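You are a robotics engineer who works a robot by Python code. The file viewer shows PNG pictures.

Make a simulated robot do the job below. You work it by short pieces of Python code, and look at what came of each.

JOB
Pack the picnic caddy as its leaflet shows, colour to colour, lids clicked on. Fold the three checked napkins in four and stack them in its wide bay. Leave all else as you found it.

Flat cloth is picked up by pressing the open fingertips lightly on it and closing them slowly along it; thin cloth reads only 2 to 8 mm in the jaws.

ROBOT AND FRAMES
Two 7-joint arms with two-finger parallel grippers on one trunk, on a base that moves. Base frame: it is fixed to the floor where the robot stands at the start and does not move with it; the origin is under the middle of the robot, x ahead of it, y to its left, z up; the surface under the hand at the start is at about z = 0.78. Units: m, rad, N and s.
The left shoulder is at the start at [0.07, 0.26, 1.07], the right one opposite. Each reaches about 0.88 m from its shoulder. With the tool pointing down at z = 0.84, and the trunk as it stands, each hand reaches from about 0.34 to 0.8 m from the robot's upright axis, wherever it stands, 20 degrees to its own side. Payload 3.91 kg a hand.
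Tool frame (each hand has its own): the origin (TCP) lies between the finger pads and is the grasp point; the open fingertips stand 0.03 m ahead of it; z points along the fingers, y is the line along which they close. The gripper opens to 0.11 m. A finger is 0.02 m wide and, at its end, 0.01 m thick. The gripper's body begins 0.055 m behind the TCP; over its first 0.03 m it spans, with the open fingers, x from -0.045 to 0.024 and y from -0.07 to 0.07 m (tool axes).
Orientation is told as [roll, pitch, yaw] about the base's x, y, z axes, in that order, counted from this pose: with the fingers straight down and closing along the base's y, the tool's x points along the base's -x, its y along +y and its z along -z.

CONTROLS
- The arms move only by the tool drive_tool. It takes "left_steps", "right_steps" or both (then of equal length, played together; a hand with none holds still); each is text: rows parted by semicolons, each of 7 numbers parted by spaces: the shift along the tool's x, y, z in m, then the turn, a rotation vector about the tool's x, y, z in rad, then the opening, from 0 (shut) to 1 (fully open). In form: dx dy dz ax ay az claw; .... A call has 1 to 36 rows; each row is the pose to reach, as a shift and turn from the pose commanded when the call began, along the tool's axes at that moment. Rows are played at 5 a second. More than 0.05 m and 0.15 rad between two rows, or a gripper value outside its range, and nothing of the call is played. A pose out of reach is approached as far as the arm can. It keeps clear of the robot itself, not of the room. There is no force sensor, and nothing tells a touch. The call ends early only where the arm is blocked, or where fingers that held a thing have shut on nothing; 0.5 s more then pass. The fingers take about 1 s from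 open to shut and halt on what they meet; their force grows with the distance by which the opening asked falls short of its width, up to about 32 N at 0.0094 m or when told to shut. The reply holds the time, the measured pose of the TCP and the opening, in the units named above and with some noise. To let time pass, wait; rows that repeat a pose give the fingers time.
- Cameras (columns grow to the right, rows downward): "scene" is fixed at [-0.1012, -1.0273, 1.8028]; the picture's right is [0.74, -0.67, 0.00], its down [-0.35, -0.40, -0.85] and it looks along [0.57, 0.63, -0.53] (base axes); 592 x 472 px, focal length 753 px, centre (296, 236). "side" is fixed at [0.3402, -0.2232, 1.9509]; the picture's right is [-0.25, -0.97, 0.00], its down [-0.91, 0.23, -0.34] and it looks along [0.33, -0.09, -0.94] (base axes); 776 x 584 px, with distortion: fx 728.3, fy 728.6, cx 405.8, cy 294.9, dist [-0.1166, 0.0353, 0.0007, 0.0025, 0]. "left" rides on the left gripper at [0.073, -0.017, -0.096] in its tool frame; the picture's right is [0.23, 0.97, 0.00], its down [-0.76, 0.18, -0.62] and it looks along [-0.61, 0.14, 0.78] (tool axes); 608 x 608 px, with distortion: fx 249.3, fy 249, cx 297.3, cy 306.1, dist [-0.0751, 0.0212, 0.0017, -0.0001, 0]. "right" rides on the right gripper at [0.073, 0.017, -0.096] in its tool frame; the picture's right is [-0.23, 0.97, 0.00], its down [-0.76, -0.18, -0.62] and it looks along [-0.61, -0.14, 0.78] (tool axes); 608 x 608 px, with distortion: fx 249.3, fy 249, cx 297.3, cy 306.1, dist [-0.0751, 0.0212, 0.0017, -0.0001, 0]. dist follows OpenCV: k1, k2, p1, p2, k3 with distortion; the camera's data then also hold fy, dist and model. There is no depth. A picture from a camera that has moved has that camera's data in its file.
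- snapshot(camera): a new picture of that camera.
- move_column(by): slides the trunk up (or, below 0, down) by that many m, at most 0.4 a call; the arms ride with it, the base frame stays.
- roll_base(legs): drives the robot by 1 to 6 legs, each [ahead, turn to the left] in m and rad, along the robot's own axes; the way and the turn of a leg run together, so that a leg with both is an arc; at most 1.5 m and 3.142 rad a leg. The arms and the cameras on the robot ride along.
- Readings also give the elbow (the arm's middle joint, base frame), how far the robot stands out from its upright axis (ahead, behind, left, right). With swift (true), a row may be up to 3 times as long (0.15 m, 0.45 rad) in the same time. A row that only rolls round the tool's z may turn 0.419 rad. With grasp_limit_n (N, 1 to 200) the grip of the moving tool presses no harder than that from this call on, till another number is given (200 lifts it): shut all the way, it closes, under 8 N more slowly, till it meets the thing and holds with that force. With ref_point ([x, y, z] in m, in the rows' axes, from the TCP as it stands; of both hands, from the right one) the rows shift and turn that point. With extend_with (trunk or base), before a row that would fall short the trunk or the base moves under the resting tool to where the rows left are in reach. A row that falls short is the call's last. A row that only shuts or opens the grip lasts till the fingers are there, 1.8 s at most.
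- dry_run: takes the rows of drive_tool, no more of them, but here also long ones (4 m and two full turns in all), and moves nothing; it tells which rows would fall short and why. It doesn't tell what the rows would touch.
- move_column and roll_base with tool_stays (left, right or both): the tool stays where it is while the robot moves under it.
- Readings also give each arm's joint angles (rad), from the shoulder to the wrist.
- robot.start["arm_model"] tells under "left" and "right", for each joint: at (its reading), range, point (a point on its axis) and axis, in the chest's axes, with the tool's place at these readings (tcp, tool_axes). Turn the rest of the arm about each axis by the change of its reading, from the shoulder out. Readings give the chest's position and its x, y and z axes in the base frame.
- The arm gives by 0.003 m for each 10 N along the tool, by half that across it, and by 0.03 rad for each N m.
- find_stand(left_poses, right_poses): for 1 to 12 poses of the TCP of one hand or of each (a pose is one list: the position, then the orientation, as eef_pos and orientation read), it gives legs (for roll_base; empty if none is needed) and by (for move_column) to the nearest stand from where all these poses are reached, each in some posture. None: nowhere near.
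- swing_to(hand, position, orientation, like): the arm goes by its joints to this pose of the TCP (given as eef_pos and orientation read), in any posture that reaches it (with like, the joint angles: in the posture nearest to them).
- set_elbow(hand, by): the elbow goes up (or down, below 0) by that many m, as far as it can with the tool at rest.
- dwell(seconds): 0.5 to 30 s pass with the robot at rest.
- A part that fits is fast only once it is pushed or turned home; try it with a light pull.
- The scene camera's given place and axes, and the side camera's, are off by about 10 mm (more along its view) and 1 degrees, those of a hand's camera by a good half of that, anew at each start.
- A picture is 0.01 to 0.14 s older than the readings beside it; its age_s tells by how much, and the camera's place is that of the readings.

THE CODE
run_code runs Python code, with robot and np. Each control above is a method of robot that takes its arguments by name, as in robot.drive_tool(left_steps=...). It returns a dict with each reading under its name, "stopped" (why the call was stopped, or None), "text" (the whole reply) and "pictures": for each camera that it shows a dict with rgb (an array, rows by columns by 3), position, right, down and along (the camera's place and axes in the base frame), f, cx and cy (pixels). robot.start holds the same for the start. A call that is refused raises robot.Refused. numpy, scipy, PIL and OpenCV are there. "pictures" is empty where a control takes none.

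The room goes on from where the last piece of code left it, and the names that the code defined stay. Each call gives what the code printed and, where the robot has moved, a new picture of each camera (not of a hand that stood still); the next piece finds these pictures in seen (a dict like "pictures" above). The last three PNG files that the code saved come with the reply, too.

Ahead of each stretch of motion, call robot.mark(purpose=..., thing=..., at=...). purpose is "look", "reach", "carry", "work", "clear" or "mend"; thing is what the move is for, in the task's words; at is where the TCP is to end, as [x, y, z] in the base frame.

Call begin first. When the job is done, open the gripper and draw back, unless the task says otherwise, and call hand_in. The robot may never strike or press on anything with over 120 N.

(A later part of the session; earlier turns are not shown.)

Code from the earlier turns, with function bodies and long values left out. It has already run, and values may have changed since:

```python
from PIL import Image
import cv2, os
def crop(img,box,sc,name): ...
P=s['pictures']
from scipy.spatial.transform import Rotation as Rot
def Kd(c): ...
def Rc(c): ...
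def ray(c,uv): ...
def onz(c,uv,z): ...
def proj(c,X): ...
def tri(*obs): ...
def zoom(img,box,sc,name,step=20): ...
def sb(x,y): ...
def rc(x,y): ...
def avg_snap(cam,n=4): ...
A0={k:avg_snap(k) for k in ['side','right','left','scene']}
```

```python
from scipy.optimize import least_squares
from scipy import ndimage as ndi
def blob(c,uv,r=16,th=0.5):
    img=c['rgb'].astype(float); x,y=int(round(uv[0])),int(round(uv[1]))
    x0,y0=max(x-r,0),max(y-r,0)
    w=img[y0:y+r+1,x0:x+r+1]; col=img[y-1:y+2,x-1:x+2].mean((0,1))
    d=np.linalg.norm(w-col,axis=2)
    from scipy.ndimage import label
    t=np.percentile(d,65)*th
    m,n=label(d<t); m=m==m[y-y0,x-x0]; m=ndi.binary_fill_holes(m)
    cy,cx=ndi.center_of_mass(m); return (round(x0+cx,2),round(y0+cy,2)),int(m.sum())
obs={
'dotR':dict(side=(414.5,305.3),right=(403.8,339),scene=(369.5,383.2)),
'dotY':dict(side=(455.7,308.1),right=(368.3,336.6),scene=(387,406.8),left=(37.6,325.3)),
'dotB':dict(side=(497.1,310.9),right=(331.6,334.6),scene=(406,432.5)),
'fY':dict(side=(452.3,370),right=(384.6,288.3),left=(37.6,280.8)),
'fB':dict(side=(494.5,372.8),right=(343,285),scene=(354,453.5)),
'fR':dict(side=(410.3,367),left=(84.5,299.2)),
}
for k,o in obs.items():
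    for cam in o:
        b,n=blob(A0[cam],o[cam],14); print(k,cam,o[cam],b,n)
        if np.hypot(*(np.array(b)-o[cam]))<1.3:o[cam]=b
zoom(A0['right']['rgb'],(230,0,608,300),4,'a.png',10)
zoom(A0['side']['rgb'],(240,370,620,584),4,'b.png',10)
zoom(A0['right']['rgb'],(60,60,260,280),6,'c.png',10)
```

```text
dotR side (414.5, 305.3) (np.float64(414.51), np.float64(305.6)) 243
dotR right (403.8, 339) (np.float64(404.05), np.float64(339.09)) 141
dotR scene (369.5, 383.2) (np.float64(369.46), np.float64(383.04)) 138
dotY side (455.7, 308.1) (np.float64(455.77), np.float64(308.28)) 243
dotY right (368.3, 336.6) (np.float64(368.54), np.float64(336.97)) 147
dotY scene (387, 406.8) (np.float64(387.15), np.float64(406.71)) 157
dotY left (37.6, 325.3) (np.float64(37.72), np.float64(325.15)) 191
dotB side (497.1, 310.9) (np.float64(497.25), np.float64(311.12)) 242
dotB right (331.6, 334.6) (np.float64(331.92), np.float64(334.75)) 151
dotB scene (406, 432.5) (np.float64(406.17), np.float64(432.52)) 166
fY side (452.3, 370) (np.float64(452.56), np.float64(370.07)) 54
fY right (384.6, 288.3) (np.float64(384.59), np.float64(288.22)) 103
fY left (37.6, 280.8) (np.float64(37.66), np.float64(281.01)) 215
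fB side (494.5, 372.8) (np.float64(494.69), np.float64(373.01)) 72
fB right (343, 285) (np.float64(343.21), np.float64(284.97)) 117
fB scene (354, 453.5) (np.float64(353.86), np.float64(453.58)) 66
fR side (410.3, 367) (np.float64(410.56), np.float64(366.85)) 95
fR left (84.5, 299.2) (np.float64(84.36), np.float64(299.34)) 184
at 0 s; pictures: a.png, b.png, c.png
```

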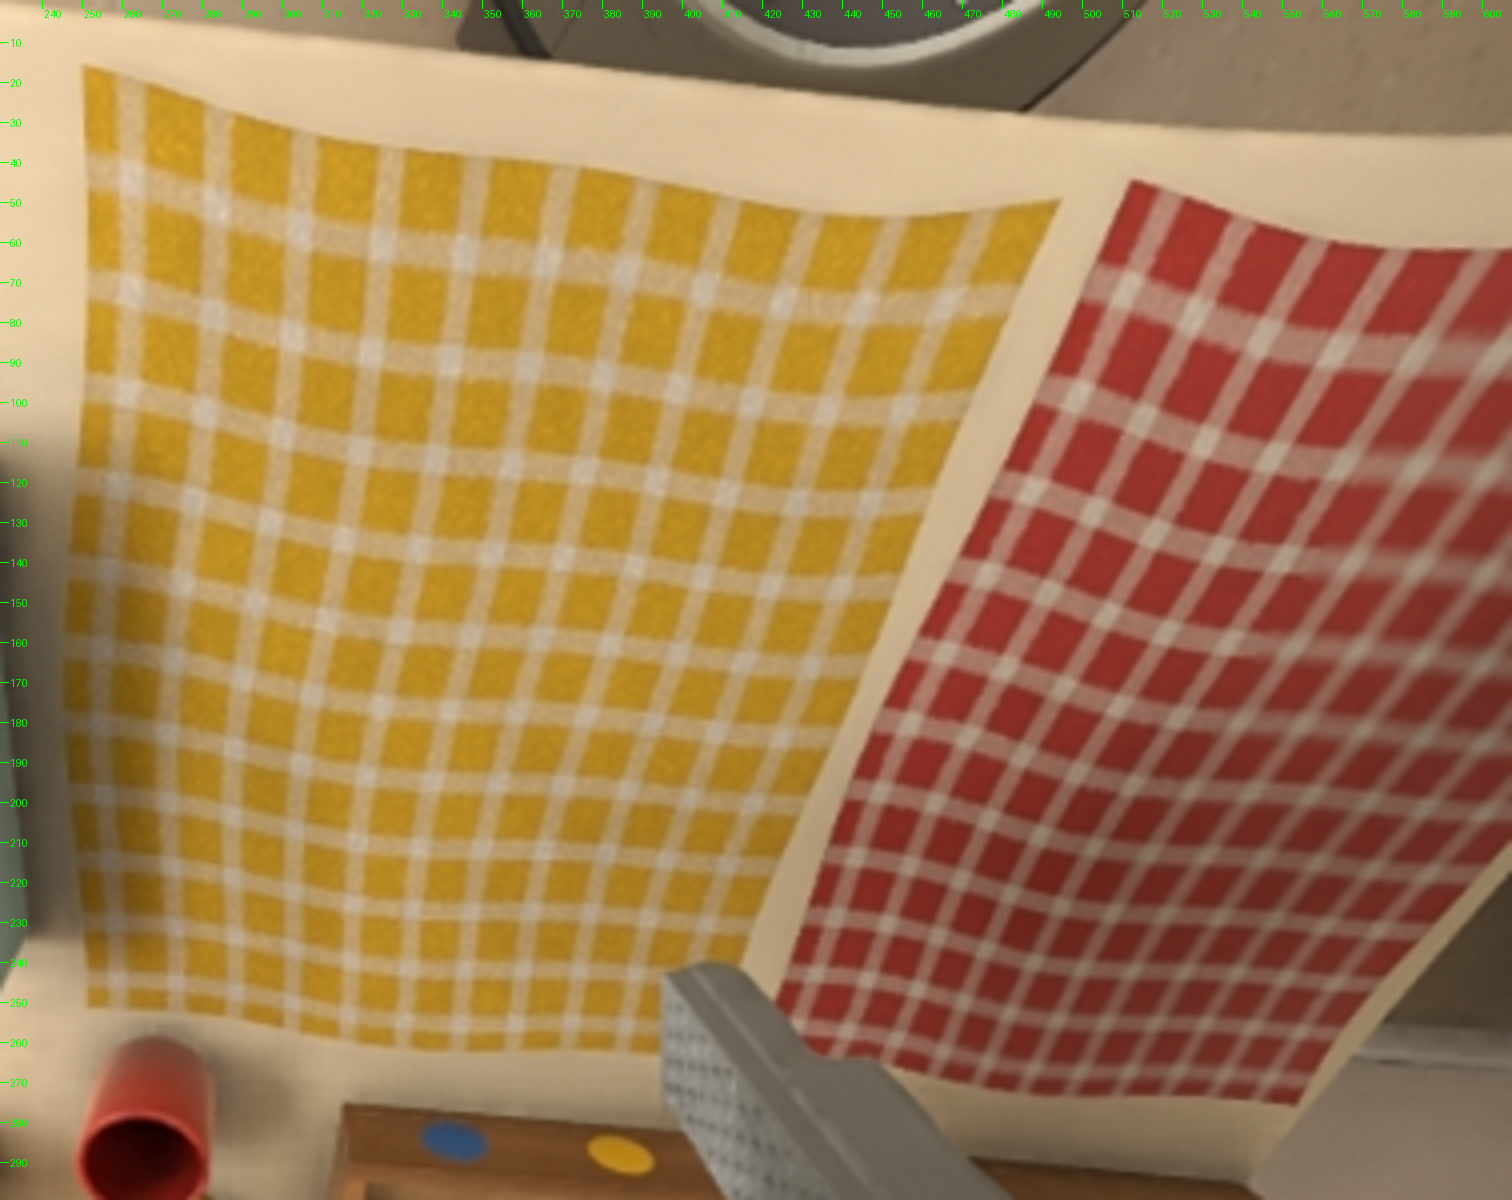

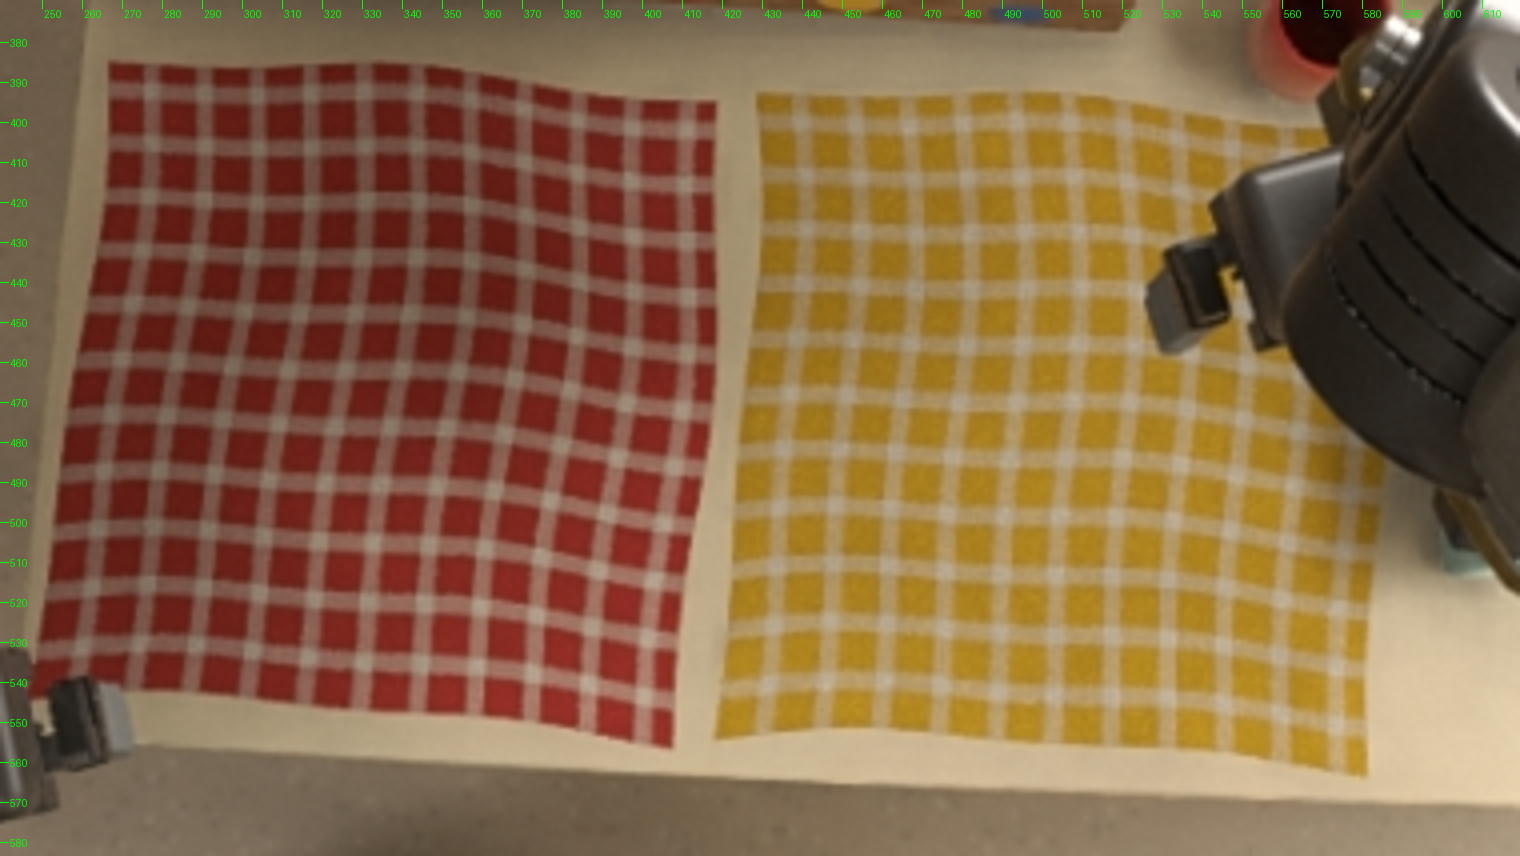

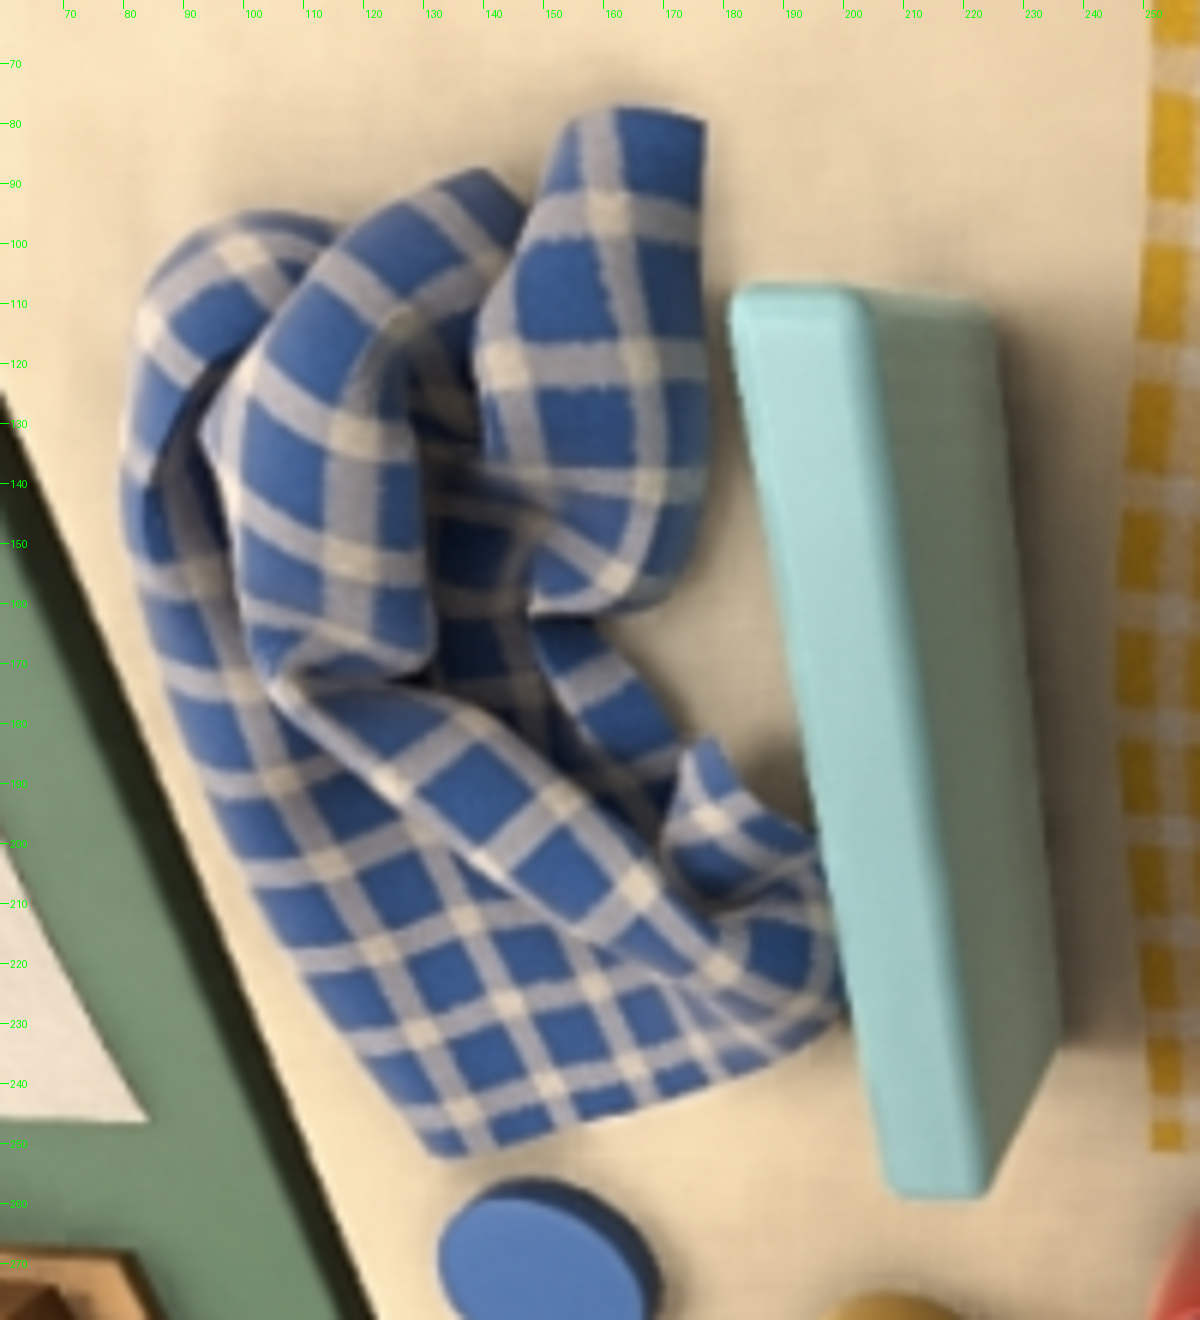

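```python
def zz(box,sc): return lambda x,y:(box[0]+x/sc-.5,box[1]+y/sc-.5)
r4=zz((230,0),4); s4=zz((240,370),4); l3=zz((0,0),3); sc3=zz((120,260),3); s6=zz((520,250),6); r6=zz((110,240),6); s5=zz((250,240),5)
obs.update({
'yNR':dict(side=s4(1368,777),right=r4(81,63)),
'yNL':dict(side=s4(714,740),right=r4(1063,198),left=l3(250,250)),
'yFL':dict(side=s4(755,92),left=l3(224,801),scene=sc3(573,504)),
'rNR':dict(side=s4(675,750),right=r4(1131,177),left=l3(301,266),scene=sc3(150,615)),
'rFR':dict(side=s4(718,101),left=l3(255,808),scene=sc3(554,490)),
'rFL':dict(side=s4(108,61),right=r4(1297,1106),left=l3(693,991),scene=sc3(410,245)),
'bFR':dict(side=s6(1050,906),right=r6(138,78)),
'lidR':dict(side=s6(263,160),right=r6(952,670)),
'lidY':dict(side=s6(239,500),right=r6(985,440)),
'lidB':dict(side=s6(966,772),right=r6(244,202)),
'potR':dict(side=s6(321,736),right=r6(933,305)),
'shelf':dict(side=(202.5,240),scene=zz((260,0),4)(93,617)),
'leafBR':dict(side=s6(432,42),scene=zz((260,0),4)(612,1102)),
})
flat=['yNR','yNL','yFL','rNR','rFR','rFL','bFR']
cams=['side','scene','right','left']
def adj(c,p):
    c=dict(c); R=Rot.from_rotvec(p[3:6]).as_matrix()@Rc(c); c['position']=np.array(c['position'])+p[:3]; c['right'],c['down'],c['along']=R.T; return c
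names=list(obs)
X0=np.array([tri(*[(A0[c],uv) for c,uv in obs[n].items()])[0] for n in names])
def res(p):
    r=[];C={}
    for i,c in enumerate(cams):
        q=p[6*i:6*i+6]; C[c]=adj(A0[c],q); s=(0.007,0.012) if i<2 else (0.0035,0.006)
        r+=list(q[:3]/s[0])+list(q[3:]/s[1])
    zt=p[24]; X=p[25:].reshape(-1,3); r.append((zt-0.78)/0.005)
    for n,x in zip(names,X):
        for c,uv in obs[n].items(): r+=list((proj(C[c],x)-uv)/(0.4 if n not in('shelf','leafBR') else 1))
        if n in flat: r.append((x[2]-zt-0.001)/0.0007)
    d=dict(zip(names,X))
    r+=[(d['dotR'][2]-d['dotB'][2])/.0003,(d['dotY'][2]-d['dotB'][2])/.0003,(d['lidR'][2]-d['lidB'][2])/.0005,(d['lidY'][2]-d['lidB'][2])/.0005]
    return np.array(r)
sol=least_squares(res,np.r_[np.zeros(24),0.78,X0.ravel()],loss='soft_l1')
print(sol.cost,sol.x[:24].reshape(4,6),sol.x[24])
C0={c:adj(A0[c],sol.x[6*i:6*i+6]) for i,c in enumerate(cams)}
PT=dict(zip(names,sol.x[25:].reshape(-1,3)))
for n in names: print(n,PT[n],{c:np.round(proj(C0[c],PT[n])-uv,1).tolist() for c,uv in obs[n].items()})
d=PT['dotR']-PT['dotB']; print('yaw',np.degrees(np.arctan2(-d[0],d[1])),np.linalg.norm(d))
e=onz(C0['side'],[s4(140,746),s4(1510,806)],0.78); d=e[0]-e[1]; print(e,np.degrees(np.arctan2(-d[0],d[1])))
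```

```text
13.545213654138086 [[-0.0016  0.0055 -0.001  -0.001   0.0006 -0.0009]
 [-0.0001 -0.0073 -0.0019 -0.     -0.006   0.0022]
 [-0.0008  0.0029  0.0004  0.0051  0.0043  0.0006]
 [ 0.0013 -0.0025  0.0019 -0.0075 -0.0063 -0.0015]] 0.7766606536965588
dotR [ 0.7186 -0.3319  0.8088] {'side': [0.1, 0.1], 'right': [0.1, 0.1], 'scene': [0.1, -0.1]}
dotY [ 0.697  -0.3969  0.8088] {'side': [0.1, 0.1], 'right': [0.2, 0.1], 'scene': [0.1, 0.1], 'left': [0.0, 0.1]}
dotB [ 0.6752 -0.462   0.8088] {'side': [-0.1, 0.0], 'right': [0.1, 0.0], 'scene': [0.1, 0.1]}
fY [ 0.5993 -0.3644  0.8009] {'side': [0.0, -0.1], 'right': [0.1, 0.1], 'left': [-0.0, -0.2]}
fB [ 0.5776 -0.4292  0.8007] {'side': [0.0, -0.1], 'right': [-0.1, -0.1], 'scene': [-0.1, -0.1]}
fR [ 0.6212 -0.2997  0.8013] {'side': [-0.0, -0.0], 'left': [-0.0, -0.0]}
yNR [ 0.2584 -0.4768  0.7778] {'side': [-0.1, 0.2], 'right': [-0.0, 0.1]}
yNL [ 0.3365 -0.2378  0.7778] {'side': [0.2, -0.0], 'right': [-0.0, -0.1], 'left': [0.1, 0.1]}
yFL [ 0.5778 -0.319   0.7773] {'side': [0.2, 0.1], 'left': [-0.0, 0.4], 'scene': [-0.2, -0.0]}
rNR [ 0.3369 -0.2219  0.7776] {'side': [-0.1, -0.1], 'right': [0.1, 0.0], 'left': [-0.0, -0.1], 'scene': [0.2, 0.2]}
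rFR [ 0.5779 -0.3029  0.7774] {'side': [-0.0, 0.2], 'left': [-0.1, -0.0], 'scene': [0.2, -0.3]}
rFL [ 0.6564 -0.0633  0.7779] {'side': [-0.1, -0.2], 'right': [-0.3, 0.0], 'left': [-0.0, -0.1], 'scene': [-0.8, -0.0]}
bFR [ 0.4541 -0.7419  0.7778] {'side': [-0.2, -0.9], 'right': [-0.2, -0.6]}
lidR [ 0.7143 -0.5964  0.7865] {'side': [0.1, -0.1], 'right': [0.2, -0.2]}
lidY [ 0.619  -0.5568  0.7865] {'side': [-0.0, 0.0], 'right': [-0.0, 0.0]}
lidB [ 0.4927 -0.7289  0.7865] {'side': [0.2, 0.3], 'right': [0.2, 0.2]}
potR [ 0.5412 -0.5443  0.8293] {'side': [-0.3, 0.1], 'right': [-0.3, 0.1]}
shelf [ 0.7264 -0.0776  1.1959] {'side': [-0.2, 0.6], 'scene': [1.5, -0.3]}
leafBR [ 0.5952 -0.4999  1.2022] {'side': [0.1, -0.5], 'scene': [-0.6, 0.3]}
yaw -18.420984156645115 0.13710234256994497
[[ 0.3877 -0.0228  0.78  ]
 [ 0.2339 -0.5262  0.78  ]] -16.98864370617461
at 0 s; pictures: none, as the robot has not moved
```

```python
TH=np.radians(-18.42); RT=Rot.from_rotvec([0,0,TH]).as_matrix()
def W(p): return np.array(p,float)@RT.T   # caddy frame (u,v,z) -> base
def U(p): return np.array(p,float)@RT
for n in names: print(n,U(PT[n]))
def samp(img,uv):
    return np.stack([ndi.map_coordinates(img[...,k],[uv[...,1],uv[...,0]],order=1,mode='nearest') for k in range(3)],-1)
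def circ(cn,r,ang): return np.array(cn)+r*np.c_[np.cos(ang),np.sin(ang),0*ang]
def edges(c,pts3,nrm3,rng=2.5,minc=6,sign=0):
    img=c['rgb'].astype(float)
    p=proj(c,pts3); q=proj(c,pts3+1e-4*nrm3)
    t=np.gradient(p,axis=0); n=np.c_[t[:,1],-t[:,0]]; n/=np.linalg.norm(n,axis=1)[:,None]; n*=np.sign(((q-p)*n).sum(1))[:,None]
    ss=np.arange(-rng-1,rng+1.01,.25); v=samp(img,p[:,None]+ss[None,:,None]*n[:,None])
    v=ndi.gaussian_filter1d(v,2.0,axis=1,order=1,mode='nearest')*4
    g=np.linalg.norm(v,axis=2) if sign==0 else sign*v.sum(2)/1.73
    out=[]
    for i in range(len(p)):
        j=4+np.argmax(g[i,4:-4])
        if g[i,j]<minc or j<=4 or j>=len(ss)-5: continue
        dd=(g[i,j-1]-g[i,j+1])/(2*(g[i,j-1]-2*g[i,j]+g[i,j+1])+1e-9)
        out.append(p[i]+(ss[j]+.25*dd)*n[i])
    return np.array(out).reshape(-1,2)
def fitc(c,cn,r,z=None,rng=2.5,ang=None,sign=0,fixr=False,minc=6):
    cn=np.array(cn,float)
    if ang is None: ang=np.linspace(0,2*np.pi,72,endpoint=False)
    for it in range(3):
        E=edges(c,circ(cn,r,ang),circ([0,0,0],1,ang),rng if it==0 else min(rng,1.5),sign=sign,minc=minc)
        Q=onz(c,E,cn[2])[:,:2]
        f=lambda p:(np.linalg.norm(Q-p[:2],axis=1)-(r if fixr else p[2]))/0.0003
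        s=least_squares(f,np.r_[cn[:2],r],loss='cauchy',x_scale=0.001); cn[:2]=s.x[:2]; r=r if fixr else s.x[2]
    return cn,r,len(E),float(np.median(abs(s.fun))*0.3)
H0={'Rb':s5(835,191),'Yb':s5(1038,206),'Bb':s5(1242,219),'Rf':s5(815,472),'Yf':s5(1024,486),'Bf':s5(1233,500)}
for k,uv in H0.items():
    x=onz(C0['side'],uv,0.8083)
    for cam in ['side','scene','right']:
        try:
            cn,r,n,e=fitc(C0[cam],x,0.026,sign=1,rng=3); print(k,cam,U(cn),round(r,4),n,round(e,2))
        except Exception as ex: print(k,cam,'fail')
print('slot',U(onz(C0['side'],[s5(645,96),s5(715,99),s5(682,539),s5(609,536)],0.824)))
print('caddy corner top',U(tri((C0['side'],s5(1369,634)),(C0['scene'],sc3(750,607)))[0]))
print('caddy corner topL',U(tri((C0['side'],s5(53,557)),(C0['right'],rc(1343,746)))[0]))
print('caddy corner bot',U(onz(C0['side'],s5(1350,688),0.777)),U(onz(C0['side'],s5(78,600),0.777)))
rr=zz((60,60),6)
print('pack base',U(onz(C0['right'],[rr(998,322),rr(1061,1048)],0.777)))
for z in (0.84,0.85,0.86): print('pack top',z,U(onz(C0['right'],[rr(728,285),rr(866,287),rr(985,1198),rr(890,1198)],z)))
for nm,uv in dict(potB=s6(708,305),potY=s6(1020,405),potR=s6(321,736)).items(): print(nm,U(onz(C0['side'],uv,0.8293)))
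for z in (0.85,0.86,0.87): print('cupY',U(onz(C0['side'],s6(709,592),z)),'cupB',U(onz(C0['side'],s6(1044,120),z)),'cupR',U(onz(C0['right'],r6(562,862),z)))
print('bases',U(onz(C0['right'],[r6(600,212),r6(650,635)],0.777)),U(onz(C0['side'],[s6(650,210),s6(930,302)],0.777)))
```

```text
dotR [ 0.7866 -0.0878  0.8088]
dotY [ 0.7867 -0.1563  0.8088]
dotB [ 0.7866 -0.2249  0.8088]
fY [ 0.6837 -0.1564  0.8009]
fB [ 0.6836 -0.2247  0.8007]
fR [ 0.6841 -0.0881  0.8013]
yNR [ 0.3958 -0.3707  0.7778]
yNL [ 0.3944 -0.1193  0.7778]
yFL [ 0.649  -0.12    0.7773]
rNR [ 0.3898 -0.1041  0.7776]
rFR [ 0.644  -0.1048  0.7774]
rFL [0.6428 0.1473 0.7779]
bFR [ 0.6653 -0.5604  0.7778]
lidR [ 0.8662 -0.3402  0.7865]
lidY [ 0.7632 -0.3327  0.7865]
lidB [ 0.6977 -0.5358  0.7865]
potR [ 0.6855 -0.3454  0.8293]
shelf [0.7137 0.1559 1.1959]
leafBR [ 0.7227 -0.2862  1.2022]
Rb side [ 0.8366 -0.0883  0.8083] 0.0275 72 0.32
Rb scene [ 0.8351 -0.0906  0.8083] 0.0256 68 0.53
Rb right [ 0.8371 -0.0885  0.8083] 0.0277 44 0.19
Yb side [ 0.8364 -0.1565  0.8083] 0.0275 72 0.29
Yb scene [ 0.8352 -0.1589  0.8083] 0.0256 70 0.53
Yb right [ 0.8335 -0.1574  0.8083] 0.0246 63 0.67
Bb side [ 0.8364 -0.2249  0.8083] 0.0276 72 0.19
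Bb scene [ 0.8341 -0.225   0.8083] 0.0254 63 0.56
Bb right [ 0.8342 -0.2261  0.8083] 0.0253 72 0.58
Rf side [ 0.7378 -0.0879  0.8083] 0.0246 72 0.17
Rf scene [ 0.7378 -0.0912  0.8083] 0.0222 62 0.63
Rf right [ 0.7381 -0.0879  0.8083] 0.0249 40 0.2
Yf side [ 0.7379 -0.1563  0.8083] 0.0248 72 0.13
Yf scene [ 0.7384 -0.156   0.8083] 0.0251 62 0.22
Yf right [ 0.738  -0.1566  0.8083] 0.0248 57 0.19
Bf side [ 0.7379 -0.2248  0.8083] 0.0248 72 0.16
Bf scene [ 0.7383 -0.2246  0.8083] 0.025 56 0.25
Bf right [ 0.7367 -0.2253  0.8083] 0.0236 72 0.46
slot [[ 0.8603 -0.0222  0.824 ]
 [ 0.8608 -0.0457  0.824 ]
 [ 0.7077 -0.0467  0.824 ]
 [ 0.707  -0.0233  0.824 ]]
caddy corner top [ 0.691  -0.2676  0.8218]
caddy corner topL [0.6876 0.1566 0.8182]
caddy corner bot [ 0.6852 -0.2685  0.777 ] [0.6853 0.1553 0.777 ]
pack base [[ 0.4763 -0.3995  0.777 ]
 [ 0.6242 -0.3937  0.777 ]]
pack top 0.84 [[ 0.4741 -0.427   0.84  ]
 [ 0.4729 -0.4054  0.84  ]
 [ 0.6332 -0.3985  0.84  ]
 [ 0.6348 -0.4193  0.84  ]]
pack top 0.85 [[ 0.4741 -0.4233  0.85  ]
 [ 0.4729 -0.4024  0.85  ]
 [ 0.6277 -0.3957  0.85  ]
 [ 0.6293 -0.4158  0.85  ]]
pack top 0.86 [[ 0.4741 -0.4195  0.86  ]
 [ 0.473  -0.3994  0.86  ]
 [ 0.6222 -0.393   0.86  ]
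 [ 0.6238 -0.4123  0.86  ]]
potB [ 0.8144 -0.4543  0.8293]
potY [ 0.7913 -0.5404  0.8293]
potR [ 0.6857 -0.346   0.8293]
cupY [ 0.7259 -0.4449  0.85  ] cupB [ 0.8677 -0.5446  0.85  ] cupR [ 0.8989 -0.46    0.85  ]
cupY [ 0.7228 -0.4418  0.86  ] cupB [ 0.8633 -0.5405  0.86  ] cupR [ 0.8837 -0.4549  0.86  ]
cupY [ 0.7198 -0.4387  0.87  ] cupB [ 0.859  -0.5365  0.87  ] cupR [ 0.8686 -0.4498  0.87  ]
bases [[ 0.6987 -0.442   0.777 ]
 [ 0.8696 -0.4459  0.777 ]] [[ 0.8624 -0.4549  0.777 ]
 [ 0.8397 -0.5363  0.777 ]]
at 0 s; pictures: none, as the robot has not moved
```

```python
AM=robot.start['arm_model']
R0=np.diag([-1.,1,-1])
def fk(h,q,full=False):
    m=AM[h]; R=np.eye(3); t=np.zeros(3); pts=[]; ax=[]
    for i in range(7):
        a=np.array(m['axis'][i]); a=a/np.linalg.norm(a); p=np.array(m['point'][i])
        pts.append(R@p+t); ax.append(R@a)
        Ri=cv2.Rodrigues(a*(q[i]-m['at'][i]))[0]; t=R@(p-Ri@p)+t; R=R@Ri
    p=R@np.array(m['tcp'])+t; T=R@np.array(m['tool_axes']).T
    return (p,T,np.array(pts),np.array(ax)) if full else (p,T)
def rv(R): return Rot.from_matrix(R).as_rotvec()
def ik(h,p,T,q0,n=80):
    q=np.array(q0,float); lo,hi=np.array(AM[h]['range']).T
    for it in range(n):
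        a,B,pts,ax=fk(h,q,True); e=np.r_[p-a,0.3*rv(T@B.T)]
        if np.linalg.norm(e)<2e-4: return q,True
        J=np.r_[np.cross(ax,a-pts).T,0.3*ax.T]
        for k in range(2):
            dq=J.T@np.linalg.solve(J@J.T+1e-4*np.eye(6),e)
            bad=((q<=lo+.0201)&(dq<0))|((q>=hi-.0201)&(dq>0))
            if not bad.any(): break
            J[:,bad]=0
        q=np.clip(q+dq*min(1,0.4/(abs(dq).max()+1e-9)),lo+.02,hi-.02)
    return q,False
def Rz(a): return Rot.from_rotvec([0,0,a]).as_matrix()
def Ry(a): return Rot.from_rotvec([0,a,0]).as_matrix()
def Rx(a): return Rot.from_rotvec([a,0,0]).as_matrix()
def Tu(yaw=0,tilt=0,roll=0): # tool axes in caddy frame; tilt>0: fingers point forward (degrees)
    return Rz(np.radians(yaw))@Ry(-np.radians(tilt))@Rx(np.radians(roll))@R0
rng=np.random.default_rng(0)
def shelf_clear(pts,org):
    Q=pts+org; best=9
    for a,b,r in ((Q[1],Q[3],.07),(Q[3],Q[4],.06),(Q[4],Q[5],.055),(Q[5],Q[6],.05)):
        for s in np.linspace(0,1,8):
            x=a+(b-a)*s; d=np.hypot(max(0.712-x[0],0),max(1.176-x[2],0)); d=np.hypot(d,max(x[1]-0.16,0))-r; best=min(best,d)
    return best
def survey(h,pu,T,org,n=30):
    lo,hi=np.array(AM[h]['range']).T; out=[]
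    for i in range(n):
        q,ok=ik(h,np.array(pu)-org,T,rng.uniform(lo,hi) if i else AM[h]['at'])
        if ok:
            pts=fk(h,q,True)[2]; out.append((np.minimum(q-lo,hi-q).min(),shelf_clear(pts,org),pts[3]+org,q,i))
    return out
org=np.array([0.10,-0.07,1.07])
for nm,pu,T in [('pack',(0.549,-0.406,0.855),Tu(2,20)),('slot',(0.784,-0.034,0.91),Tu(0,20)),('cupB',(0.864,-0.54,0.86),Tu(0,20)),('cupR',(0.887,-0.45,0.91),Tu(0,20)),('Rb',(0.8365,-0.088,0.91),Tu(0,20)),('lidR',(0.866,-0.34,0.81),Tu(0,20))]:
    o=survey('right',pu,T,org,20); print(nm,len(o))
    for m,c,e,q,i in sorted(o,key=lambda a:a[2][2])[::max(1,len(o)//5)]+[x for x in o if x[4]==0]: print('   ',i,round(m,2),round(c,3),e,q.round(2))
print('leg',U(onz(C0['left'],[l3(866,442),l3(880,430),l3(900,445)],0)),'wall',U(onz(C0['right'],r6(900,768),0.777)))
print(robot.dry_run(right_steps="0 0 0.1 0 0 0 1"))
```

```text
pack 7
    18 0.12 0.186 [ 0.3889 -0.6004  1.2218] [ 2.27  0.85 -2.44  2.37 -0.96 -0.24  2.88]
    19 0.03 0.186 [ 0.3896 -0.5901  1.2381] [ 2.32  0.8  -2.53  2.36 -0.88 -0.24  2.87]
    0 0.13 0.186 [ 0.3908 -0.5768  1.2556] [-0.78  2.39  0.5   2.36 -0.78 -0.24  2.87]
    13 0.02 0.185 [ 0.3969 -0.5362  1.2939] [-0.7   2.54  0.28  2.36 -0.54 -0.25  2.86]
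    4 0.02 0.185 [ 0.397  -0.5357  1.2943] [-0.7   2.54  0.27  2.36 -0.54 -0.25  2.86]
    11 0.02 0.185 [ 0.3971 -0.5353  1.2946] [-0.7   2.55  0.27  2.36 -0.53 -0.25  2.86]
    14 0.02 0.179 [ 0.4631 -0.2904  1.3082] [ 2.32 -0.15  2.54  2.36  0.64 -0.25  2.8 ]
    0 0.13 0.186 [ 0.3908 -0.5768  1.2556] [-0.78  2.39  0.5   2.36 -0.78 -0.24  2.87]
slot 2
    6 0.08 -0.033 [ 0.5139 -0.1848  1.1394] [ 1.79 -0.31 -1.75  0.54 -1.39  0.05  2.44]
    12 0.1 -0.022 [ 0.513  -0.1889  1.1514] [ 1.83 -0.3  -1.92  0.64 -1.3   0.21  2.56]
cupB 11
    16 0.42 0.082 [ 0.5223 -0.425   0.9655] [ 1.2   0.24  0.2   0.71  0.3  -1.59 -0.61]
    15 0.47 0.082 [ 0.529  -0.4169  0.9827] [ 1.25  0.22  0.19  0.62  0.57 -1.54 -0.85]
    13 0.05 0.061 [ 0.5196 -0.4777  1.0769] [ 1.5   0.42 -0.22  0.09 -0.89 -1.09  0.53]
    12 0.1 0.032 [ 0.5348 -0.4338  1.0855] [ 1.68  0.33 -2.46  0.28 -0.9   0.79  1.92]
    4 0.1 0.032 [ 0.5342 -0.4356  1.0874] [ 1.68  0.33 -2.46  0.3  -0.89  0.78  1.93]
    17 0.09 0.029 [ 0.5302 -0.4464  1.0988] [ 1.72  0.36 -2.47  0.39 -0.85  0.75  1.99]
cupR 7
    4 0.34 0.032 [ 0.5349 -0.3903  0.9845] [ 1.26  0.15  0.11  0.75  0.02 -1.67 -0.21]
    10 0.34 0.032 [ 0.5347 -0.3914  0.9845] [ 1.26  0.15  0.12  0.75 -0.02 -1.67 -0.17]
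    18 0.34 0.032 [ 0.5342 -0.3958  0.9856] [ 1.26  0.16  0.14  0.74 -0.17 -1.67 -0.05]
    14 0.37 0.032 [ 0.5343 -0.4074  0.9968] [ 1.29  0.19  0.17  0.68 -0.47 -1.64  0.21]
    11 0.41 0.032 [ 0.5347 -0.4153  1.0085] [ 1.32  0.21  0.16  0.61 -0.62 -1.6   0.35]
    8 0.45 0.032 [ 0.5349 -0.4216  1.0199] [ 1.35  0.23  0.14  0.54 -0.72 -1.56  0.45]
    6 0.05 0.018 [ 0.5351 -0.4279  1.1049] [ 1.58  0.28 -0.23  0.09 -0.9  -1.18  0.68]
Rb 10
    10 0.1 0.032 [ 0.5143 -0.2102  0.964 ] [ 1.19 -0.3  -0.23  0.88 -0.11 -1.76  0.49]
    7 0.11 0.032 [ 0.5241 -0.2191  0.99  ] [ 1.26 -0.29 -0.09  0.75 -0.71 -1.72  1.  ]
    16 0.03 -0.026 [ 0.5289 -0.2139  1.1129] [ 1.75 -0.37  2.32  0.2   1.16  0.74 -1.63]
    12 0.02 -0.018 [ 0.5108 -0.1707  1.121 ] [ 1.78 -0.38 -2.37  0.32 -1.14  0.65  2.46]
    4 0.03 -0.019 [ 0.5117 -0.1738  1.1245] [ 1.79 -0.37 -2.37  0.34 -1.13  0.64  2.48]
lidR 7
    19 0.38 0.132 [ 0.5083 -0.3241  0.8979] [ 1.02 -0.01 -0.05  0.95  0.39 -1.63 -0.34]
    6 0.4 0.132 [ 0.5113 -0.3521  0.9055] [ 1.04  0.05  0.09  0.91 -0.58 -1.61  0.48]
    16 0.47 0.132 [ 0.5239 -0.376   0.9407] [ 1.14  0.12  0.01  0.73 -1.   -1.48  0.9 ]
    12 0.29 0.13 [ 0.5284 -0.2889  0.9518] [ 1.17 -0.11  0.07  0.68  1.06 -1.42 -1.02]
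    1 0.19 0.071 [ 0.5432 -0.3901  1.0356] [ 1.43  0.22 -0.89  0.43 -1.28 -0.67  1.5 ]
    7 0.18 0.066 [ 0.5442 -0.3876  1.0424] [ 1.45  0.22 -1.02  0.42 -1.28 -0.56  1.56]
    17 0.19 0.063 [ 0.5446 -0.3866  1.046 ] [ 1.47  0.22 -1.1   0.43 -1.28 -0.49  1.6 ]
leg [[0.4147 0.1027 0.    ]
 [0.3937 0.111  0.    ]
 [0.3948 0.1416 0.    ]] wall [ 0.9345 -0.3596  0.777 ]
{'stopped': None, 'text': 'every row is in reach', 'every row is in reach': '', 'pictures': {}}
at 0 s; pictures: scene, side
```

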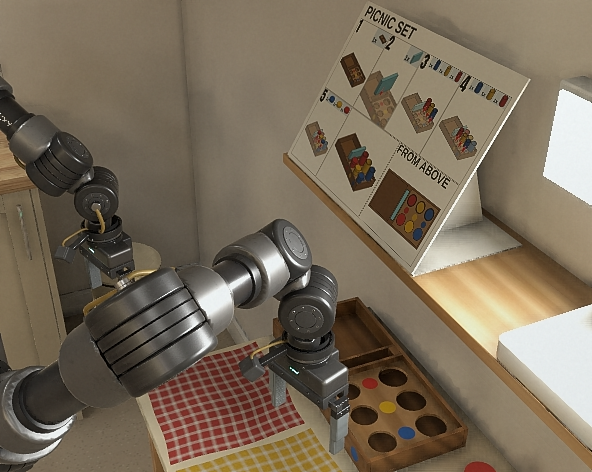

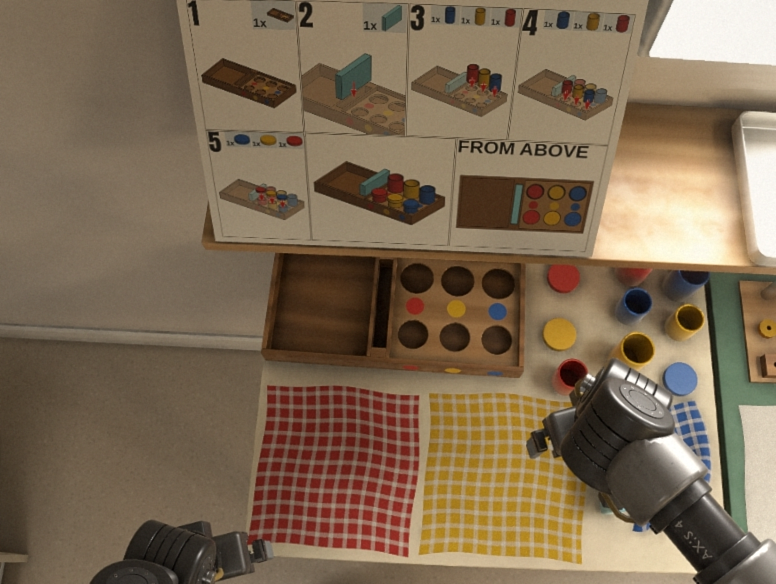

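```python
def ik2(h,p,T,q0,qref=None,n=25):
    # IK with a push away from joint limits
    lo,hi=np.array(AM[h]['range']).T; q,ok=ik(h,p,T,q0)
    if not ok: return q,False
    for it in range(n):
        a,B,pts,ax=fk(h,q,True); J=np.r_[np.cross(ax,a-pts).T,0.3*ax.T]; N=np.linalg.svd(J)[2][-1]
        g=-(1/(hi-q+.05)**2-1/(q-lo+.05)**2); s=np.clip(0.02*(g@N),-.1,.1)
        if abs(s)<2e-3: break
        q2,ok=ik(h,p,T,q+s*N)
        if not ok: break
        q=q2
    return q,True
QR=np.array([0.9,0.2,0.0,1.2,0,-1.6,0])
A=[('pack',(0.549,-0.406,0.855)),('packup',(0.549,-0.406,0.92)),('slot',(0.784,-0.034,0.91)),('slotdn',(0.784,-0.034,0.86)),('cupB',(0.864,-0.54,0.86)),('cupR',(0.887,-0.45,0.86)),('cupRu',(0.887,-0.45,0.92)),('Rb',(0.8365,-0.088,0.91)),('Rbd',(0.8365,-0.088,0.86)),('lidR',(0.866,-0.34,0.81)),('potR',(0.686,-0.345,0.83)),('lidB',(0.70,-0.535,0.81))]
for u0,v0 in ((0.1,-0.03),(0.1,0.0)):
  for zc in (1.07,1.17,1.25):
    for tilt in (10,25):
        org=np.array([u0,v0,zc]); s=''
        for nm,pu in A:
            q,ok=ik2('right',np.array(pu)-org,Tu(0,tilt),QR); lo,hi=np.array(AM['right']['range']).T
            pts=fk('right',q,True)[2]
            s+=' %s:'%nm+('%.2f/%.2f/%.2f'%(min(np.minimum(q-lo,hi-q)),shelf_clear(pts,org),pts[3][2]+zc) if ok else 'X')
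        print(u0,v0,zc,tilt,s)
```

```text
0.1 -0.03 1.07 10  pack:X packup:X slot:X slotdn:0.08/0.07/0.93 cupB:X cupR:X cupRu:X Rb:0.12/0.02/0.99 Rbd:0.14/0.07/0.97 lidR:0.34/0.12/0.94 potR:X lidB:X
0.1 -0.03 1.07 25  pack:X packup:X slot:0.10/0.04/0.91 slotdn:0.16/0.09/0.88 cupB:0.49/0.09/0.96 cupR:0.47/0.09/0.95 cupRu:0.38/0.03/0.98 Rb:0.18/0.04/0.93 Rbd:0.19/0.09/0.90 lidR:0.42/0.14/0.88 potR:X lidB:0.07/0.16/0.80
0.1 -0.03 1.17 10  pack:X packup:X slot:0.08/0.02/1.00 slotdn:0.09/0.07/0.99 cupB:X cupR:X cupRu:X Rb:0.16/0.02/1.05 Rbd:0.17/0.07/1.05 lidR:0.36/0.11/1.04 potR:X lidB:0.15/0.13/0.89
0.1 -0.03 1.17 25  pack:X packup:X slot:0.17/0.04/0.95 slotdn:0.19/0.09/0.94 cupB:0.54/0.09/1.03 cupR:0.61/0.09/1.01 cupRu:0.55/0.03/1.03 Rb:0.21/0.04/0.98 Rbd:0.24/0.09/0.97 lidR:0.48/0.14/0.95 potR:0.20/0.15/0.83 lidB:0.32/0.16/0.87
0.1 -0.03 1.25 10  pack:X packup:X slot:0.12/0.02/1.07 slotdn:0.14/0.07/1.07 cupB:X cupR:X cupRu:X Rb:0.17/0.01/1.12 Rbd:X lidR:X potR:0.20/0.11/0.92 lidB:0.37/0.13/0.96
0.1 -0.03 1.25 25  pack:0.20/0.23/0.87 packup:X slot:0.20/0.04/1.01 slotdn:0.23/0.09/1.01 cupB:X cupR:X cupRu:0.56/0.03/1.09 Rb:0.25/0.04/1.04 Rbd:0.27/0.08/1.04 lidR:0.49/0.13/1.03 potR:0.38/0.15/0.90 lidB:0.51/0.16/0.94
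0.1 0.0 1.07 10  pack:X packup:X slot:X slotdn:0.04/0.07/0.91 cupB:X cupR:X cupRu:X Rb:0.12/0.02/0.98 Rbd:0.17/0.07/0.95 lidR:0.36/0.12/0.95 potR:X lidB:X
0.1 0.0 1.07 25  pack:X packup:X slot:0.07/0.04/0.90 slotdn:0.16/0.09/0.87 cupB:0.56/0.09/0.98 cupR:0.51/0.09/0.96 cupRu:0.42/0.03/0.99 Rb:0.19/0.04/0.92 Rbd:0.23/0.09/0.89 lidR:0.43/0.14/0.88 potR:X lidB:0.09/0.16/0.81
0.1 0.0 1.17 10  pack:X packup:X slot:0.13/0.02/0.99 slotdn:0.13/0.07/0.97 cupB:X cupR:X cupRu:X Rb:0.19/0.02/1.03 Rbd:0.20/0.07/1.02 lidR:0.26/0.10/1.06 potR:X lidB:0.18/0.13/0.91
0.1 0.0 1.17 25  pack:X packup:X slot:0.21/0.04/0.95 slotdn:0.22/0.09/0.93 cupB:0.31/0.08/1.07 cupR:0.52/0.09/1.03 cupRu:0.59/0.03/1.04 Rb:0.24/0.04/0.97 Rbd:0.26/0.09/0.95 lidR:0.51/0.14/0.95 potR:0.20/0.15/0.84 lidB:0.33/0.16/0.88
0.1 0.0 1.25 10  pack:X packup:X slot:0.14/0.02/1.04 slotdn:0.17/0.07/1.04 cupB:X cupR:X cupRu:X Rb:0.22/0.02/1.10 Rbd:0.19/0.05/1.11 lidR:X potR:0.20/0.11/0.92 lidB:0.41/0.13/0.97
0.1 0.0 1.25 25  pack:0.19/0.23/0.88 packup:X slot:0.24/0.04/1.00 slotdn:0.27/0.09/0.99 cupB:X cupR:X cupRu:0.44/0.02/1.11 Rb:0.28/0.04/1.03 Rbd:0.30/0.09/1.03 lidR:0.52/0.12/1.04 potR:0.37/0.15/0.90 lidB:0.56/0.16/0.95
at 0 s; pictures: none, as the robot has not moved
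```

```python
def shelf_clear2(Q):
    best=9
    for a,b,r in ((Q[1],Q[3],.07),(Q[3],Q[4],.06),(Q[4],Q[5],.055),(Q[5],Q[6],.05)):
        for s in np.linspace(0,1,8):
            x=a+(b-a)*s; d=np.hypot(max(0.712-x[0],0),max(1.176-x[2],0)); d=np.hypot(d,max(x[1]-0.16,0))-r; best=min(best,d)
    return best
def test(h,A,org,hd,q0):
    Rb=Rz(np.radians(hd)); s=''; lo,hi=np.array(AM[h]['range']).T
    for nm,pu,T in A:
        q,ok=ik2(h,(np.array(pu)-org)@Rb,Rb.T@T,q0); Q=fk(h,q,True)[2]@Rb.T+org
        s+=' %s:'%nm+('%.2f/%.2f/%.2f'%(min(np.minimum(q-lo,hi-q)),shelf_clear2(Q),Q[3][2]) if ok else 'X')
    return s
for u0,v0,hd in ((0.13,-0.10,13),(0.13,-0.10,5),(0.12,-0.06,10),(0.15,-0.12,10)):
  for zc in (1.28,1.33):
    for tilt in (15,25):
        print(u0,v0,hd,zc,tilt,test('right',[(n,p,Tu(0,tilt)) for n,p in A],np.array([u0,v0,zc]),hd,QR))
```

```text
0.13 -0.1 13 1.28 15  pack:0.13/0.20/0.91 packup:X slot:0.27/0.03/1.01 slotdn:0.27/0.08/1.00 cupB:0.53/0.08/1.03 cupR:0.53/0.08/1.03 cupRu:0.37/0.02/1.03 Rb:0.31/0.03/1.03 Rbd:0.32/0.08/1.02 lidR:0.55/0.13/0.99 potR:0.26/0.12/0.91 lidB:0.35/0.14/0.93
0.13 -0.1 13 1.28 25  pack:0.19/0.23/0.91 packup:0.03/0.20/0.92 slot:0.35/0.04/1.00 slotdn:0.36/0.09/0.99 cupB:0.63/0.09/1.00 cupR:0.63/0.09/1.00 cupRu:0.48/0.03/1.01 Rb:0.38/0.04/1.01 Rbd:0.39/0.09/1.00 lidR:0.55/0.14/0.97 potR:0.42/0.15/0.90 lidB:0.38/0.16/0.93
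0.13 -0.1 13 1.33 15  pack:0.29/0.20/0.95 packup:0.07/0.17/0.96 slot:0.27/0.03/1.05 slotdn:0.28/0.08/1.05 cupB:0.70/0.07/1.08 cupR:0.69/0.06/1.08 cupRu:0.50/0.02/1.08 Rb:0.32/0.03/1.07 Rbd:0.33/0.07/1.07 lidR:0.57/0.11/1.05 potR:0.42/0.12/0.96 lidB:0.50/0.14/0.98
0.13 -0.1 13 1.33 25  pack:0.24/0.23/0.95 packup:0.15/0.20/0.96 slot:0.36/0.04/1.04 slotdn:0.36/0.09/1.04 cupB:0.71/0.09/1.05 cupR:0.65/0.09/1.05 cupRu:0.62/0.03/1.05 Rb:0.39/0.04/1.05 Rbd:0.40/0.09/1.05 lidR:0.58/0.13/1.02 potR:0.41/0.15/0.95 lidB:0.40/0.16/0.97
0.13 -0.1 5 1.28 15  pack:0.13/0.20/0.90 packup:X slot:0.14/0.03/1.05 slotdn:0.17/0.07/1.05 cupB:0.65/0.07/1.06 cupR:0.60/0.07/1.07 cupRu:0.48/0.02/1.07 Rb:0.20/0.03/1.07 Rbd:0.22/0.06/1.08 lidR:0.48/0.11/1.03 potR:0.29/0.12/0.92 lidB:0.39/0.14/0.94
0.13 -0.1 5 1.28 25  pack:0.26/0.23/0.90 packup:0.11/0.20/0.92 slot:0.22/0.04/1.02 slotdn:0.24/0.09/1.02 cupB:0.65/0.09/1.03 cupR:0.58/0.09/1.03 cupRu:0.56/0.03/1.03 Rb:0.26/0.04/1.04 Rbd:0.28/0.09/1.04 lidR:0.50/0.14/1.00 potR:0.43/0.15/0.91 lidB:0.38/0.16/0.93
0.13 -0.1 5 1.33 15  pack:0.30/0.20/0.95 packup:0.08/0.17/0.95 slot:0.17/0.03/1.10 slotdn:0.17/0.06/1.11 cupB:0.42/0.04/1.13 cupR:0.39/0.03/1.14 cupRu:0.59/0.02/1.11 Rb:0.22/0.01/1.13 Rbd:0.17/0.04/1.14 lidR:0.44/0.08/1.10 potR:0.42/0.12/0.97 lidB:0.50/0.14/0.98
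0.13 -0.1 5 1.33 25  pack:0.28/0.23/0.95 packup:0.23/0.20/0.96 slot:0.24/0.04/1.07 slotdn:0.24/0.08/1.08 cupB:0.68/0.08/1.08 cupR:0.59/0.07/1.08 cupRu:0.57/0.03/1.08 Rb:0.28/0.04/1.09 Rbd:0.27/0.07/1.10 lidR:0.50/0.12/1.06 potR:0.45/0.15/0.96 lidB:0.45/0.16/0.98
0.12 -0.06 10 1.28 15  pack:0.11/0.20/0.90 packup:X slot:0.27/0.03/1.01 slotdn:0.27/0.08/1.01 cupB:0.64/0.07/1.07 cupR:0.65/0.07/1.06 cupRu:0.47/0.02/1.06 Rb:0.31/0.03/1.03 Rbd:0.32/0.08/1.03 lidR:0.57/0.12/1.02 potR:0.28/0.12/0.92 lidB:0.39/0.14/0.94
0.12 -0.06 10 1.28 25  pack:0.27/0.23/0.90 packup:0.08/0.20/0.93 slot:0.35/0.04/1.00 slotdn:0.36/0.09/0.99 cupB:0.74/0.09/1.03 cupR:0.67/0.09/1.02 cupRu:0.56/0.03/1.03 Rb:0.37/0.04/1.01 Rbd:0.39/0.09/1.00 lidR:0.57/0.14/0.99 potR:0.38/0.15/0.91 lidB:0.45/0.16/0.94
0.12 -0.06 10 1.33 15  pack:0.27/0.20/0.95 packup:0.06/0.17/0.95 slot:0.27/0.03/1.06 slotdn:0.29/0.08/1.05 cupB:0.28/0.03/1.15 cupR:0.42/0.04/1.13 cupRu:0.62/0.02/1.11 Rb:0.32/0.03/1.08 Rbd:0.34/0.07/1.08 lidR:0.58/0.09/1.08 potR:0.42/0.12/0.96 lidB:0.54/0.14/0.99
0.12 -0.06 10 1.33 25  pack:0.24/0.23/0.95 packup:0.23/0.20/0.95 slot:0.36/0.04/1.04 slotdn:0.37/0.09/1.04 cupB:0.65/0.07/1.09 cupR:0.69/0.08/1.08 cupRu:0.66/0.03/1.08 Rb:0.39/0.04/1.05 Rbd:0.40/0.09/1.05 lidR:0.58/0.12/1.04 potR:0.39/0.15/0.96 lidB:0.49/0.16/0.98
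0.15 -0.12 10 1.28 15  pack:0.14/0.20/0.91 packup:X slot:0.20/0.03/1.02 slotdn:0.21/0.08/1.01 cupB:0.48/0.08/1.01 cupR:0.50/0.08/1.01 cupRu:0.33/0.02/1.02 Rb:0.25/0.03/1.03 Rbd:0.26/0.08/1.03 lidR:0.50/0.13/0.99 potR:0.25/0.12/0.91 lidB:0.33/0.14/0.92
0.15 -0.12 10 1.28 25  pack:0.16/0.23/0.92 packup:X slot:0.28/0.04/1.00 slotdn:0.30/0.09/1.00 cupB:0.60/0.09/0.99 cupR:0.57/0.09/0.99 cupRu:0.46/0.03/1.00 Rb:0.32/0.04/1.01 Rbd:0.34/0.09/1.01 lidR:0.52/0.14/0.97 potR:0.45/0.15/0.90 lidB:0.32/0.16/0.92
0.15 -0.12 10 1.33 15  pack:0.31/0.20/0.96 packup:0.09/0.17/0.97 slot:0.21/0.03/1.06 slotdn:0.23/0.07/1.06 cupB:0.64/0.07/1.06 cupR:0.61/0.07/1.06 cupRu:0.47/0.02/1.06 Rb:0.26/0.03/1.08 Rbd:0.28/0.06/1.08 lidR:0.51/0.11/1.04 potR:0.41/0.12/0.96 lidB:0.44/0.14/0.97
0.15 -0.12 10 1.33 25  pack:0.28/0.23/0.96 packup:0.12/0.20/0.97 slot:0.30/0.04/1.05 slotdn:0.30/0.09/1.05 cupB:0.64/0.09/1.04 cupR:0.59/0.09/1.04 cupRu:0.56/0.03/1.04 Rb:0.34/0.04/1.06 Rbd:0.35/0.08/1.06 lidR:0.54/0.13/1.02 potR:0.46/0.15/0.95 lidB:0.36/0.16/0.97
at 0 s; pictures: none, as the robot has not moved
```

```python
org=np.array([0.125,-0.07,1.31]); hd=12; Rb=Rz(np.radians(hd))
pr=(np.array([0.51,-0.40,0.96])-org)@Rb; Tr=Rb.T@Tu(2,35)
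qr,ok=ik2('right',pr,Tr,QR); print(pr,qr,ok)
QL=np.array([0.5,0.3,0.0,1.6,0,-1.4,0])
pl=np.array([0.36,0.30,-0.33]); Tl=Tu(0,35)
ql,ok=ik2('left',pl,Tl,QL); print(pl,ql,ok)
for h,q1 in (('right',qr),('left',ql)):
    q0=np.array(AM[h]['at'])
    for s in np.linspace(0,1,11):
        p,T,pts,_=fk(h,q0+(q1-q0)*s,True); o=np.array([0,0,1.31])
        print(h,round(s,1),'tcp',U(p+o),'z',U(T[:,2]).round(2),'elb',U(pts[3]+o),'wr',U(pts[5]+o))
print(robot.find_stand(right_poses=[[0.6,-0.3,0.85,0,0,0]]))
help(robot.swing_to)
```

```text
[ 0.308  -0.4028 -0.35  ] [ 0.1215 -0.3814  0.9314  2.4933  0.4395 -1.8728 -1.2417] False
[ 0.36  0.3  -0.33] [-0.0595 -0.3814  0.4537  2.4933  0.0581 -1.7548 -0.6413] False
right 0.0 tcp [ 0.549  -0.3143  1.2751] z [ 0. -0. -1.] elb [ 0.3267 -0.4307  1.5744] wr [ 0.549  -0.3143  1.4651]
right 0.1 tcp [ 0.5903 -0.2955  1.2486] z [ 0.25  0.27 -0.93] elb [ 0.3204 -0.5031  1.5024] wr [ 0.5427 -0.3459  1.4255]
right 0.2 tcp [ 0.6279 -0.273   1.2543] z [ 0.51  0.49 -0.71] elb [ 0.3093 -0.5524  1.4139] wr [ 0.5318 -0.3665  1.3889]
right 0.3 tcp [ 0.6559 -0.2712  1.2855] z [ 0.73  0.57 -0.37] elb [ 0.2953 -0.5746  1.3156] wr [ 0.5172 -0.3803  1.3559]
right 0.4 tcp [ 0.6686 -0.304   1.3195] z [ 0.89  0.45 -0.03] elb [ 0.2796 -0.568   1.2152] wr [ 0.4993 -0.3901  1.3249]
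right 0.5 tcp [ 0.6624 -0.3667  1.3284] z [0.97 0.16 0.19] elb [ 0.2632 -0.5329  1.1207] wr [ 0.4782 -0.397   1.2932]
right 0.6 tcp [ 0.6372 -0.436   1.2923] z [ 0.97 -0.19  0.18] elb [ 0.2465 -0.4723  1.0396] wr [ 0.4539 -0.3998  1.2583]
right 0.7 tcp [ 0.5963 -0.4801  1.2109] z [ 0.89 -0.45 -0.04] elb [ 0.2295 -0.3909  0.9786] wr [ 0.4264 -0.3954  1.2193]
right 0.8 tcp [ 0.545  -0.4728  1.1041] z [ 0.78 -0.49 -0.39] elb [ 0.2115 -0.2954  0.9424] wr [ 0.396  -0.3805  1.1776]
right 0.9 tcp [ 0.4889 -0.4055  1.005 ] z [ 0.66 -0.28 -0.69] elb [ 0.192  -0.1934  0.9342] wr [ 0.3627 -0.3523  1.1368]
right 1.0 tcp [ 0.4328 -0.2912  0.9459] z [ 0.56  0.1  -0.82] elb [ 0.1701 -0.0933  0.9544] wr [ 0.3265 -0.3103  1.1023]
left 0.0 tcp [0.3651 0.1279 1.2486] z [ 0. -0. -1.] elb [0.1932 0.2916 1.6261] wr [0.365  0.128  1.4386]
left 0.1 tcp [0.3206 0.0049 1.2043] z [-0.08 -0.31 -0.95] elb [0.2643 0.2984 1.5645] wr [0.3353 0.0638 1.3843]
left 0.2 tcp [ 0.2547 -0.1027  1.2304] z [-0.2  -0.65 -0.73] elb [0.3175 0.3015 1.4887] wr [0.2928 0.0209 1.3697]
left 0.3 tcp [ 0.208  -0.1641  1.3227] z [-0.27 -0.9  -0.34] elb [0.3508 0.3002 1.4034] wr [0.2591 0.0074 1.3866]
left 0.4 tcp [ 0.2139 -0.1579  1.4443] z [-0.18 -0.97  0.15] elb [0.3629 0.294  1.3134] wr [0.2479 0.0268 1.4158]
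left 0.5 tcp [ 0.28   -0.0817  1.5384] z [ 0.1  -0.83  0.55] elb [0.3535 0.2828 1.2235] wr [0.2607 0.0759 1.434 ]
left 0.6 tcp [0.3803 0.0459 1.5536] z [ 0.49 -0.52  0.69] elb [0.3228 0.2661 1.1386] wr [0.2862 0.1457 1.4221]
left 0.7 tcp [0.4655 0.1906 1.469 ] z [ 0.84 -0.17  0.51] elb [0.2721 0.2439 1.0639] wr [0.3054 0.2231 1.3721]
left 0.8 tcp [0.4864 0.3151 1.305 ] z [0.99 0.11 0.08] elb [0.2036 0.2165 1.0047] wr [0.2981 0.2943 1.2907]
left 0.9 tcp [0.4168 0.3915 1.1145] z [ 0.87  0.23 -0.43] elb [0.1214 0.1846 0.9662] wr [0.2512 0.3481 1.197 ]
left 1.0 tcp [0.2659 0.4098 0.9597] z [ 0.54  0.17 -0.83] elb [0.031  0.1495 0.9527] wr [0.1639 0.378  1.1168]
{'stopped': None, 'text': 'legs: []\nby: 0.0', 'legs': [], 'by': 0.0, 'pictures': {}}
Help on function call in module __main__:

call(**given)
at 0 s; pictures: scene, side
```

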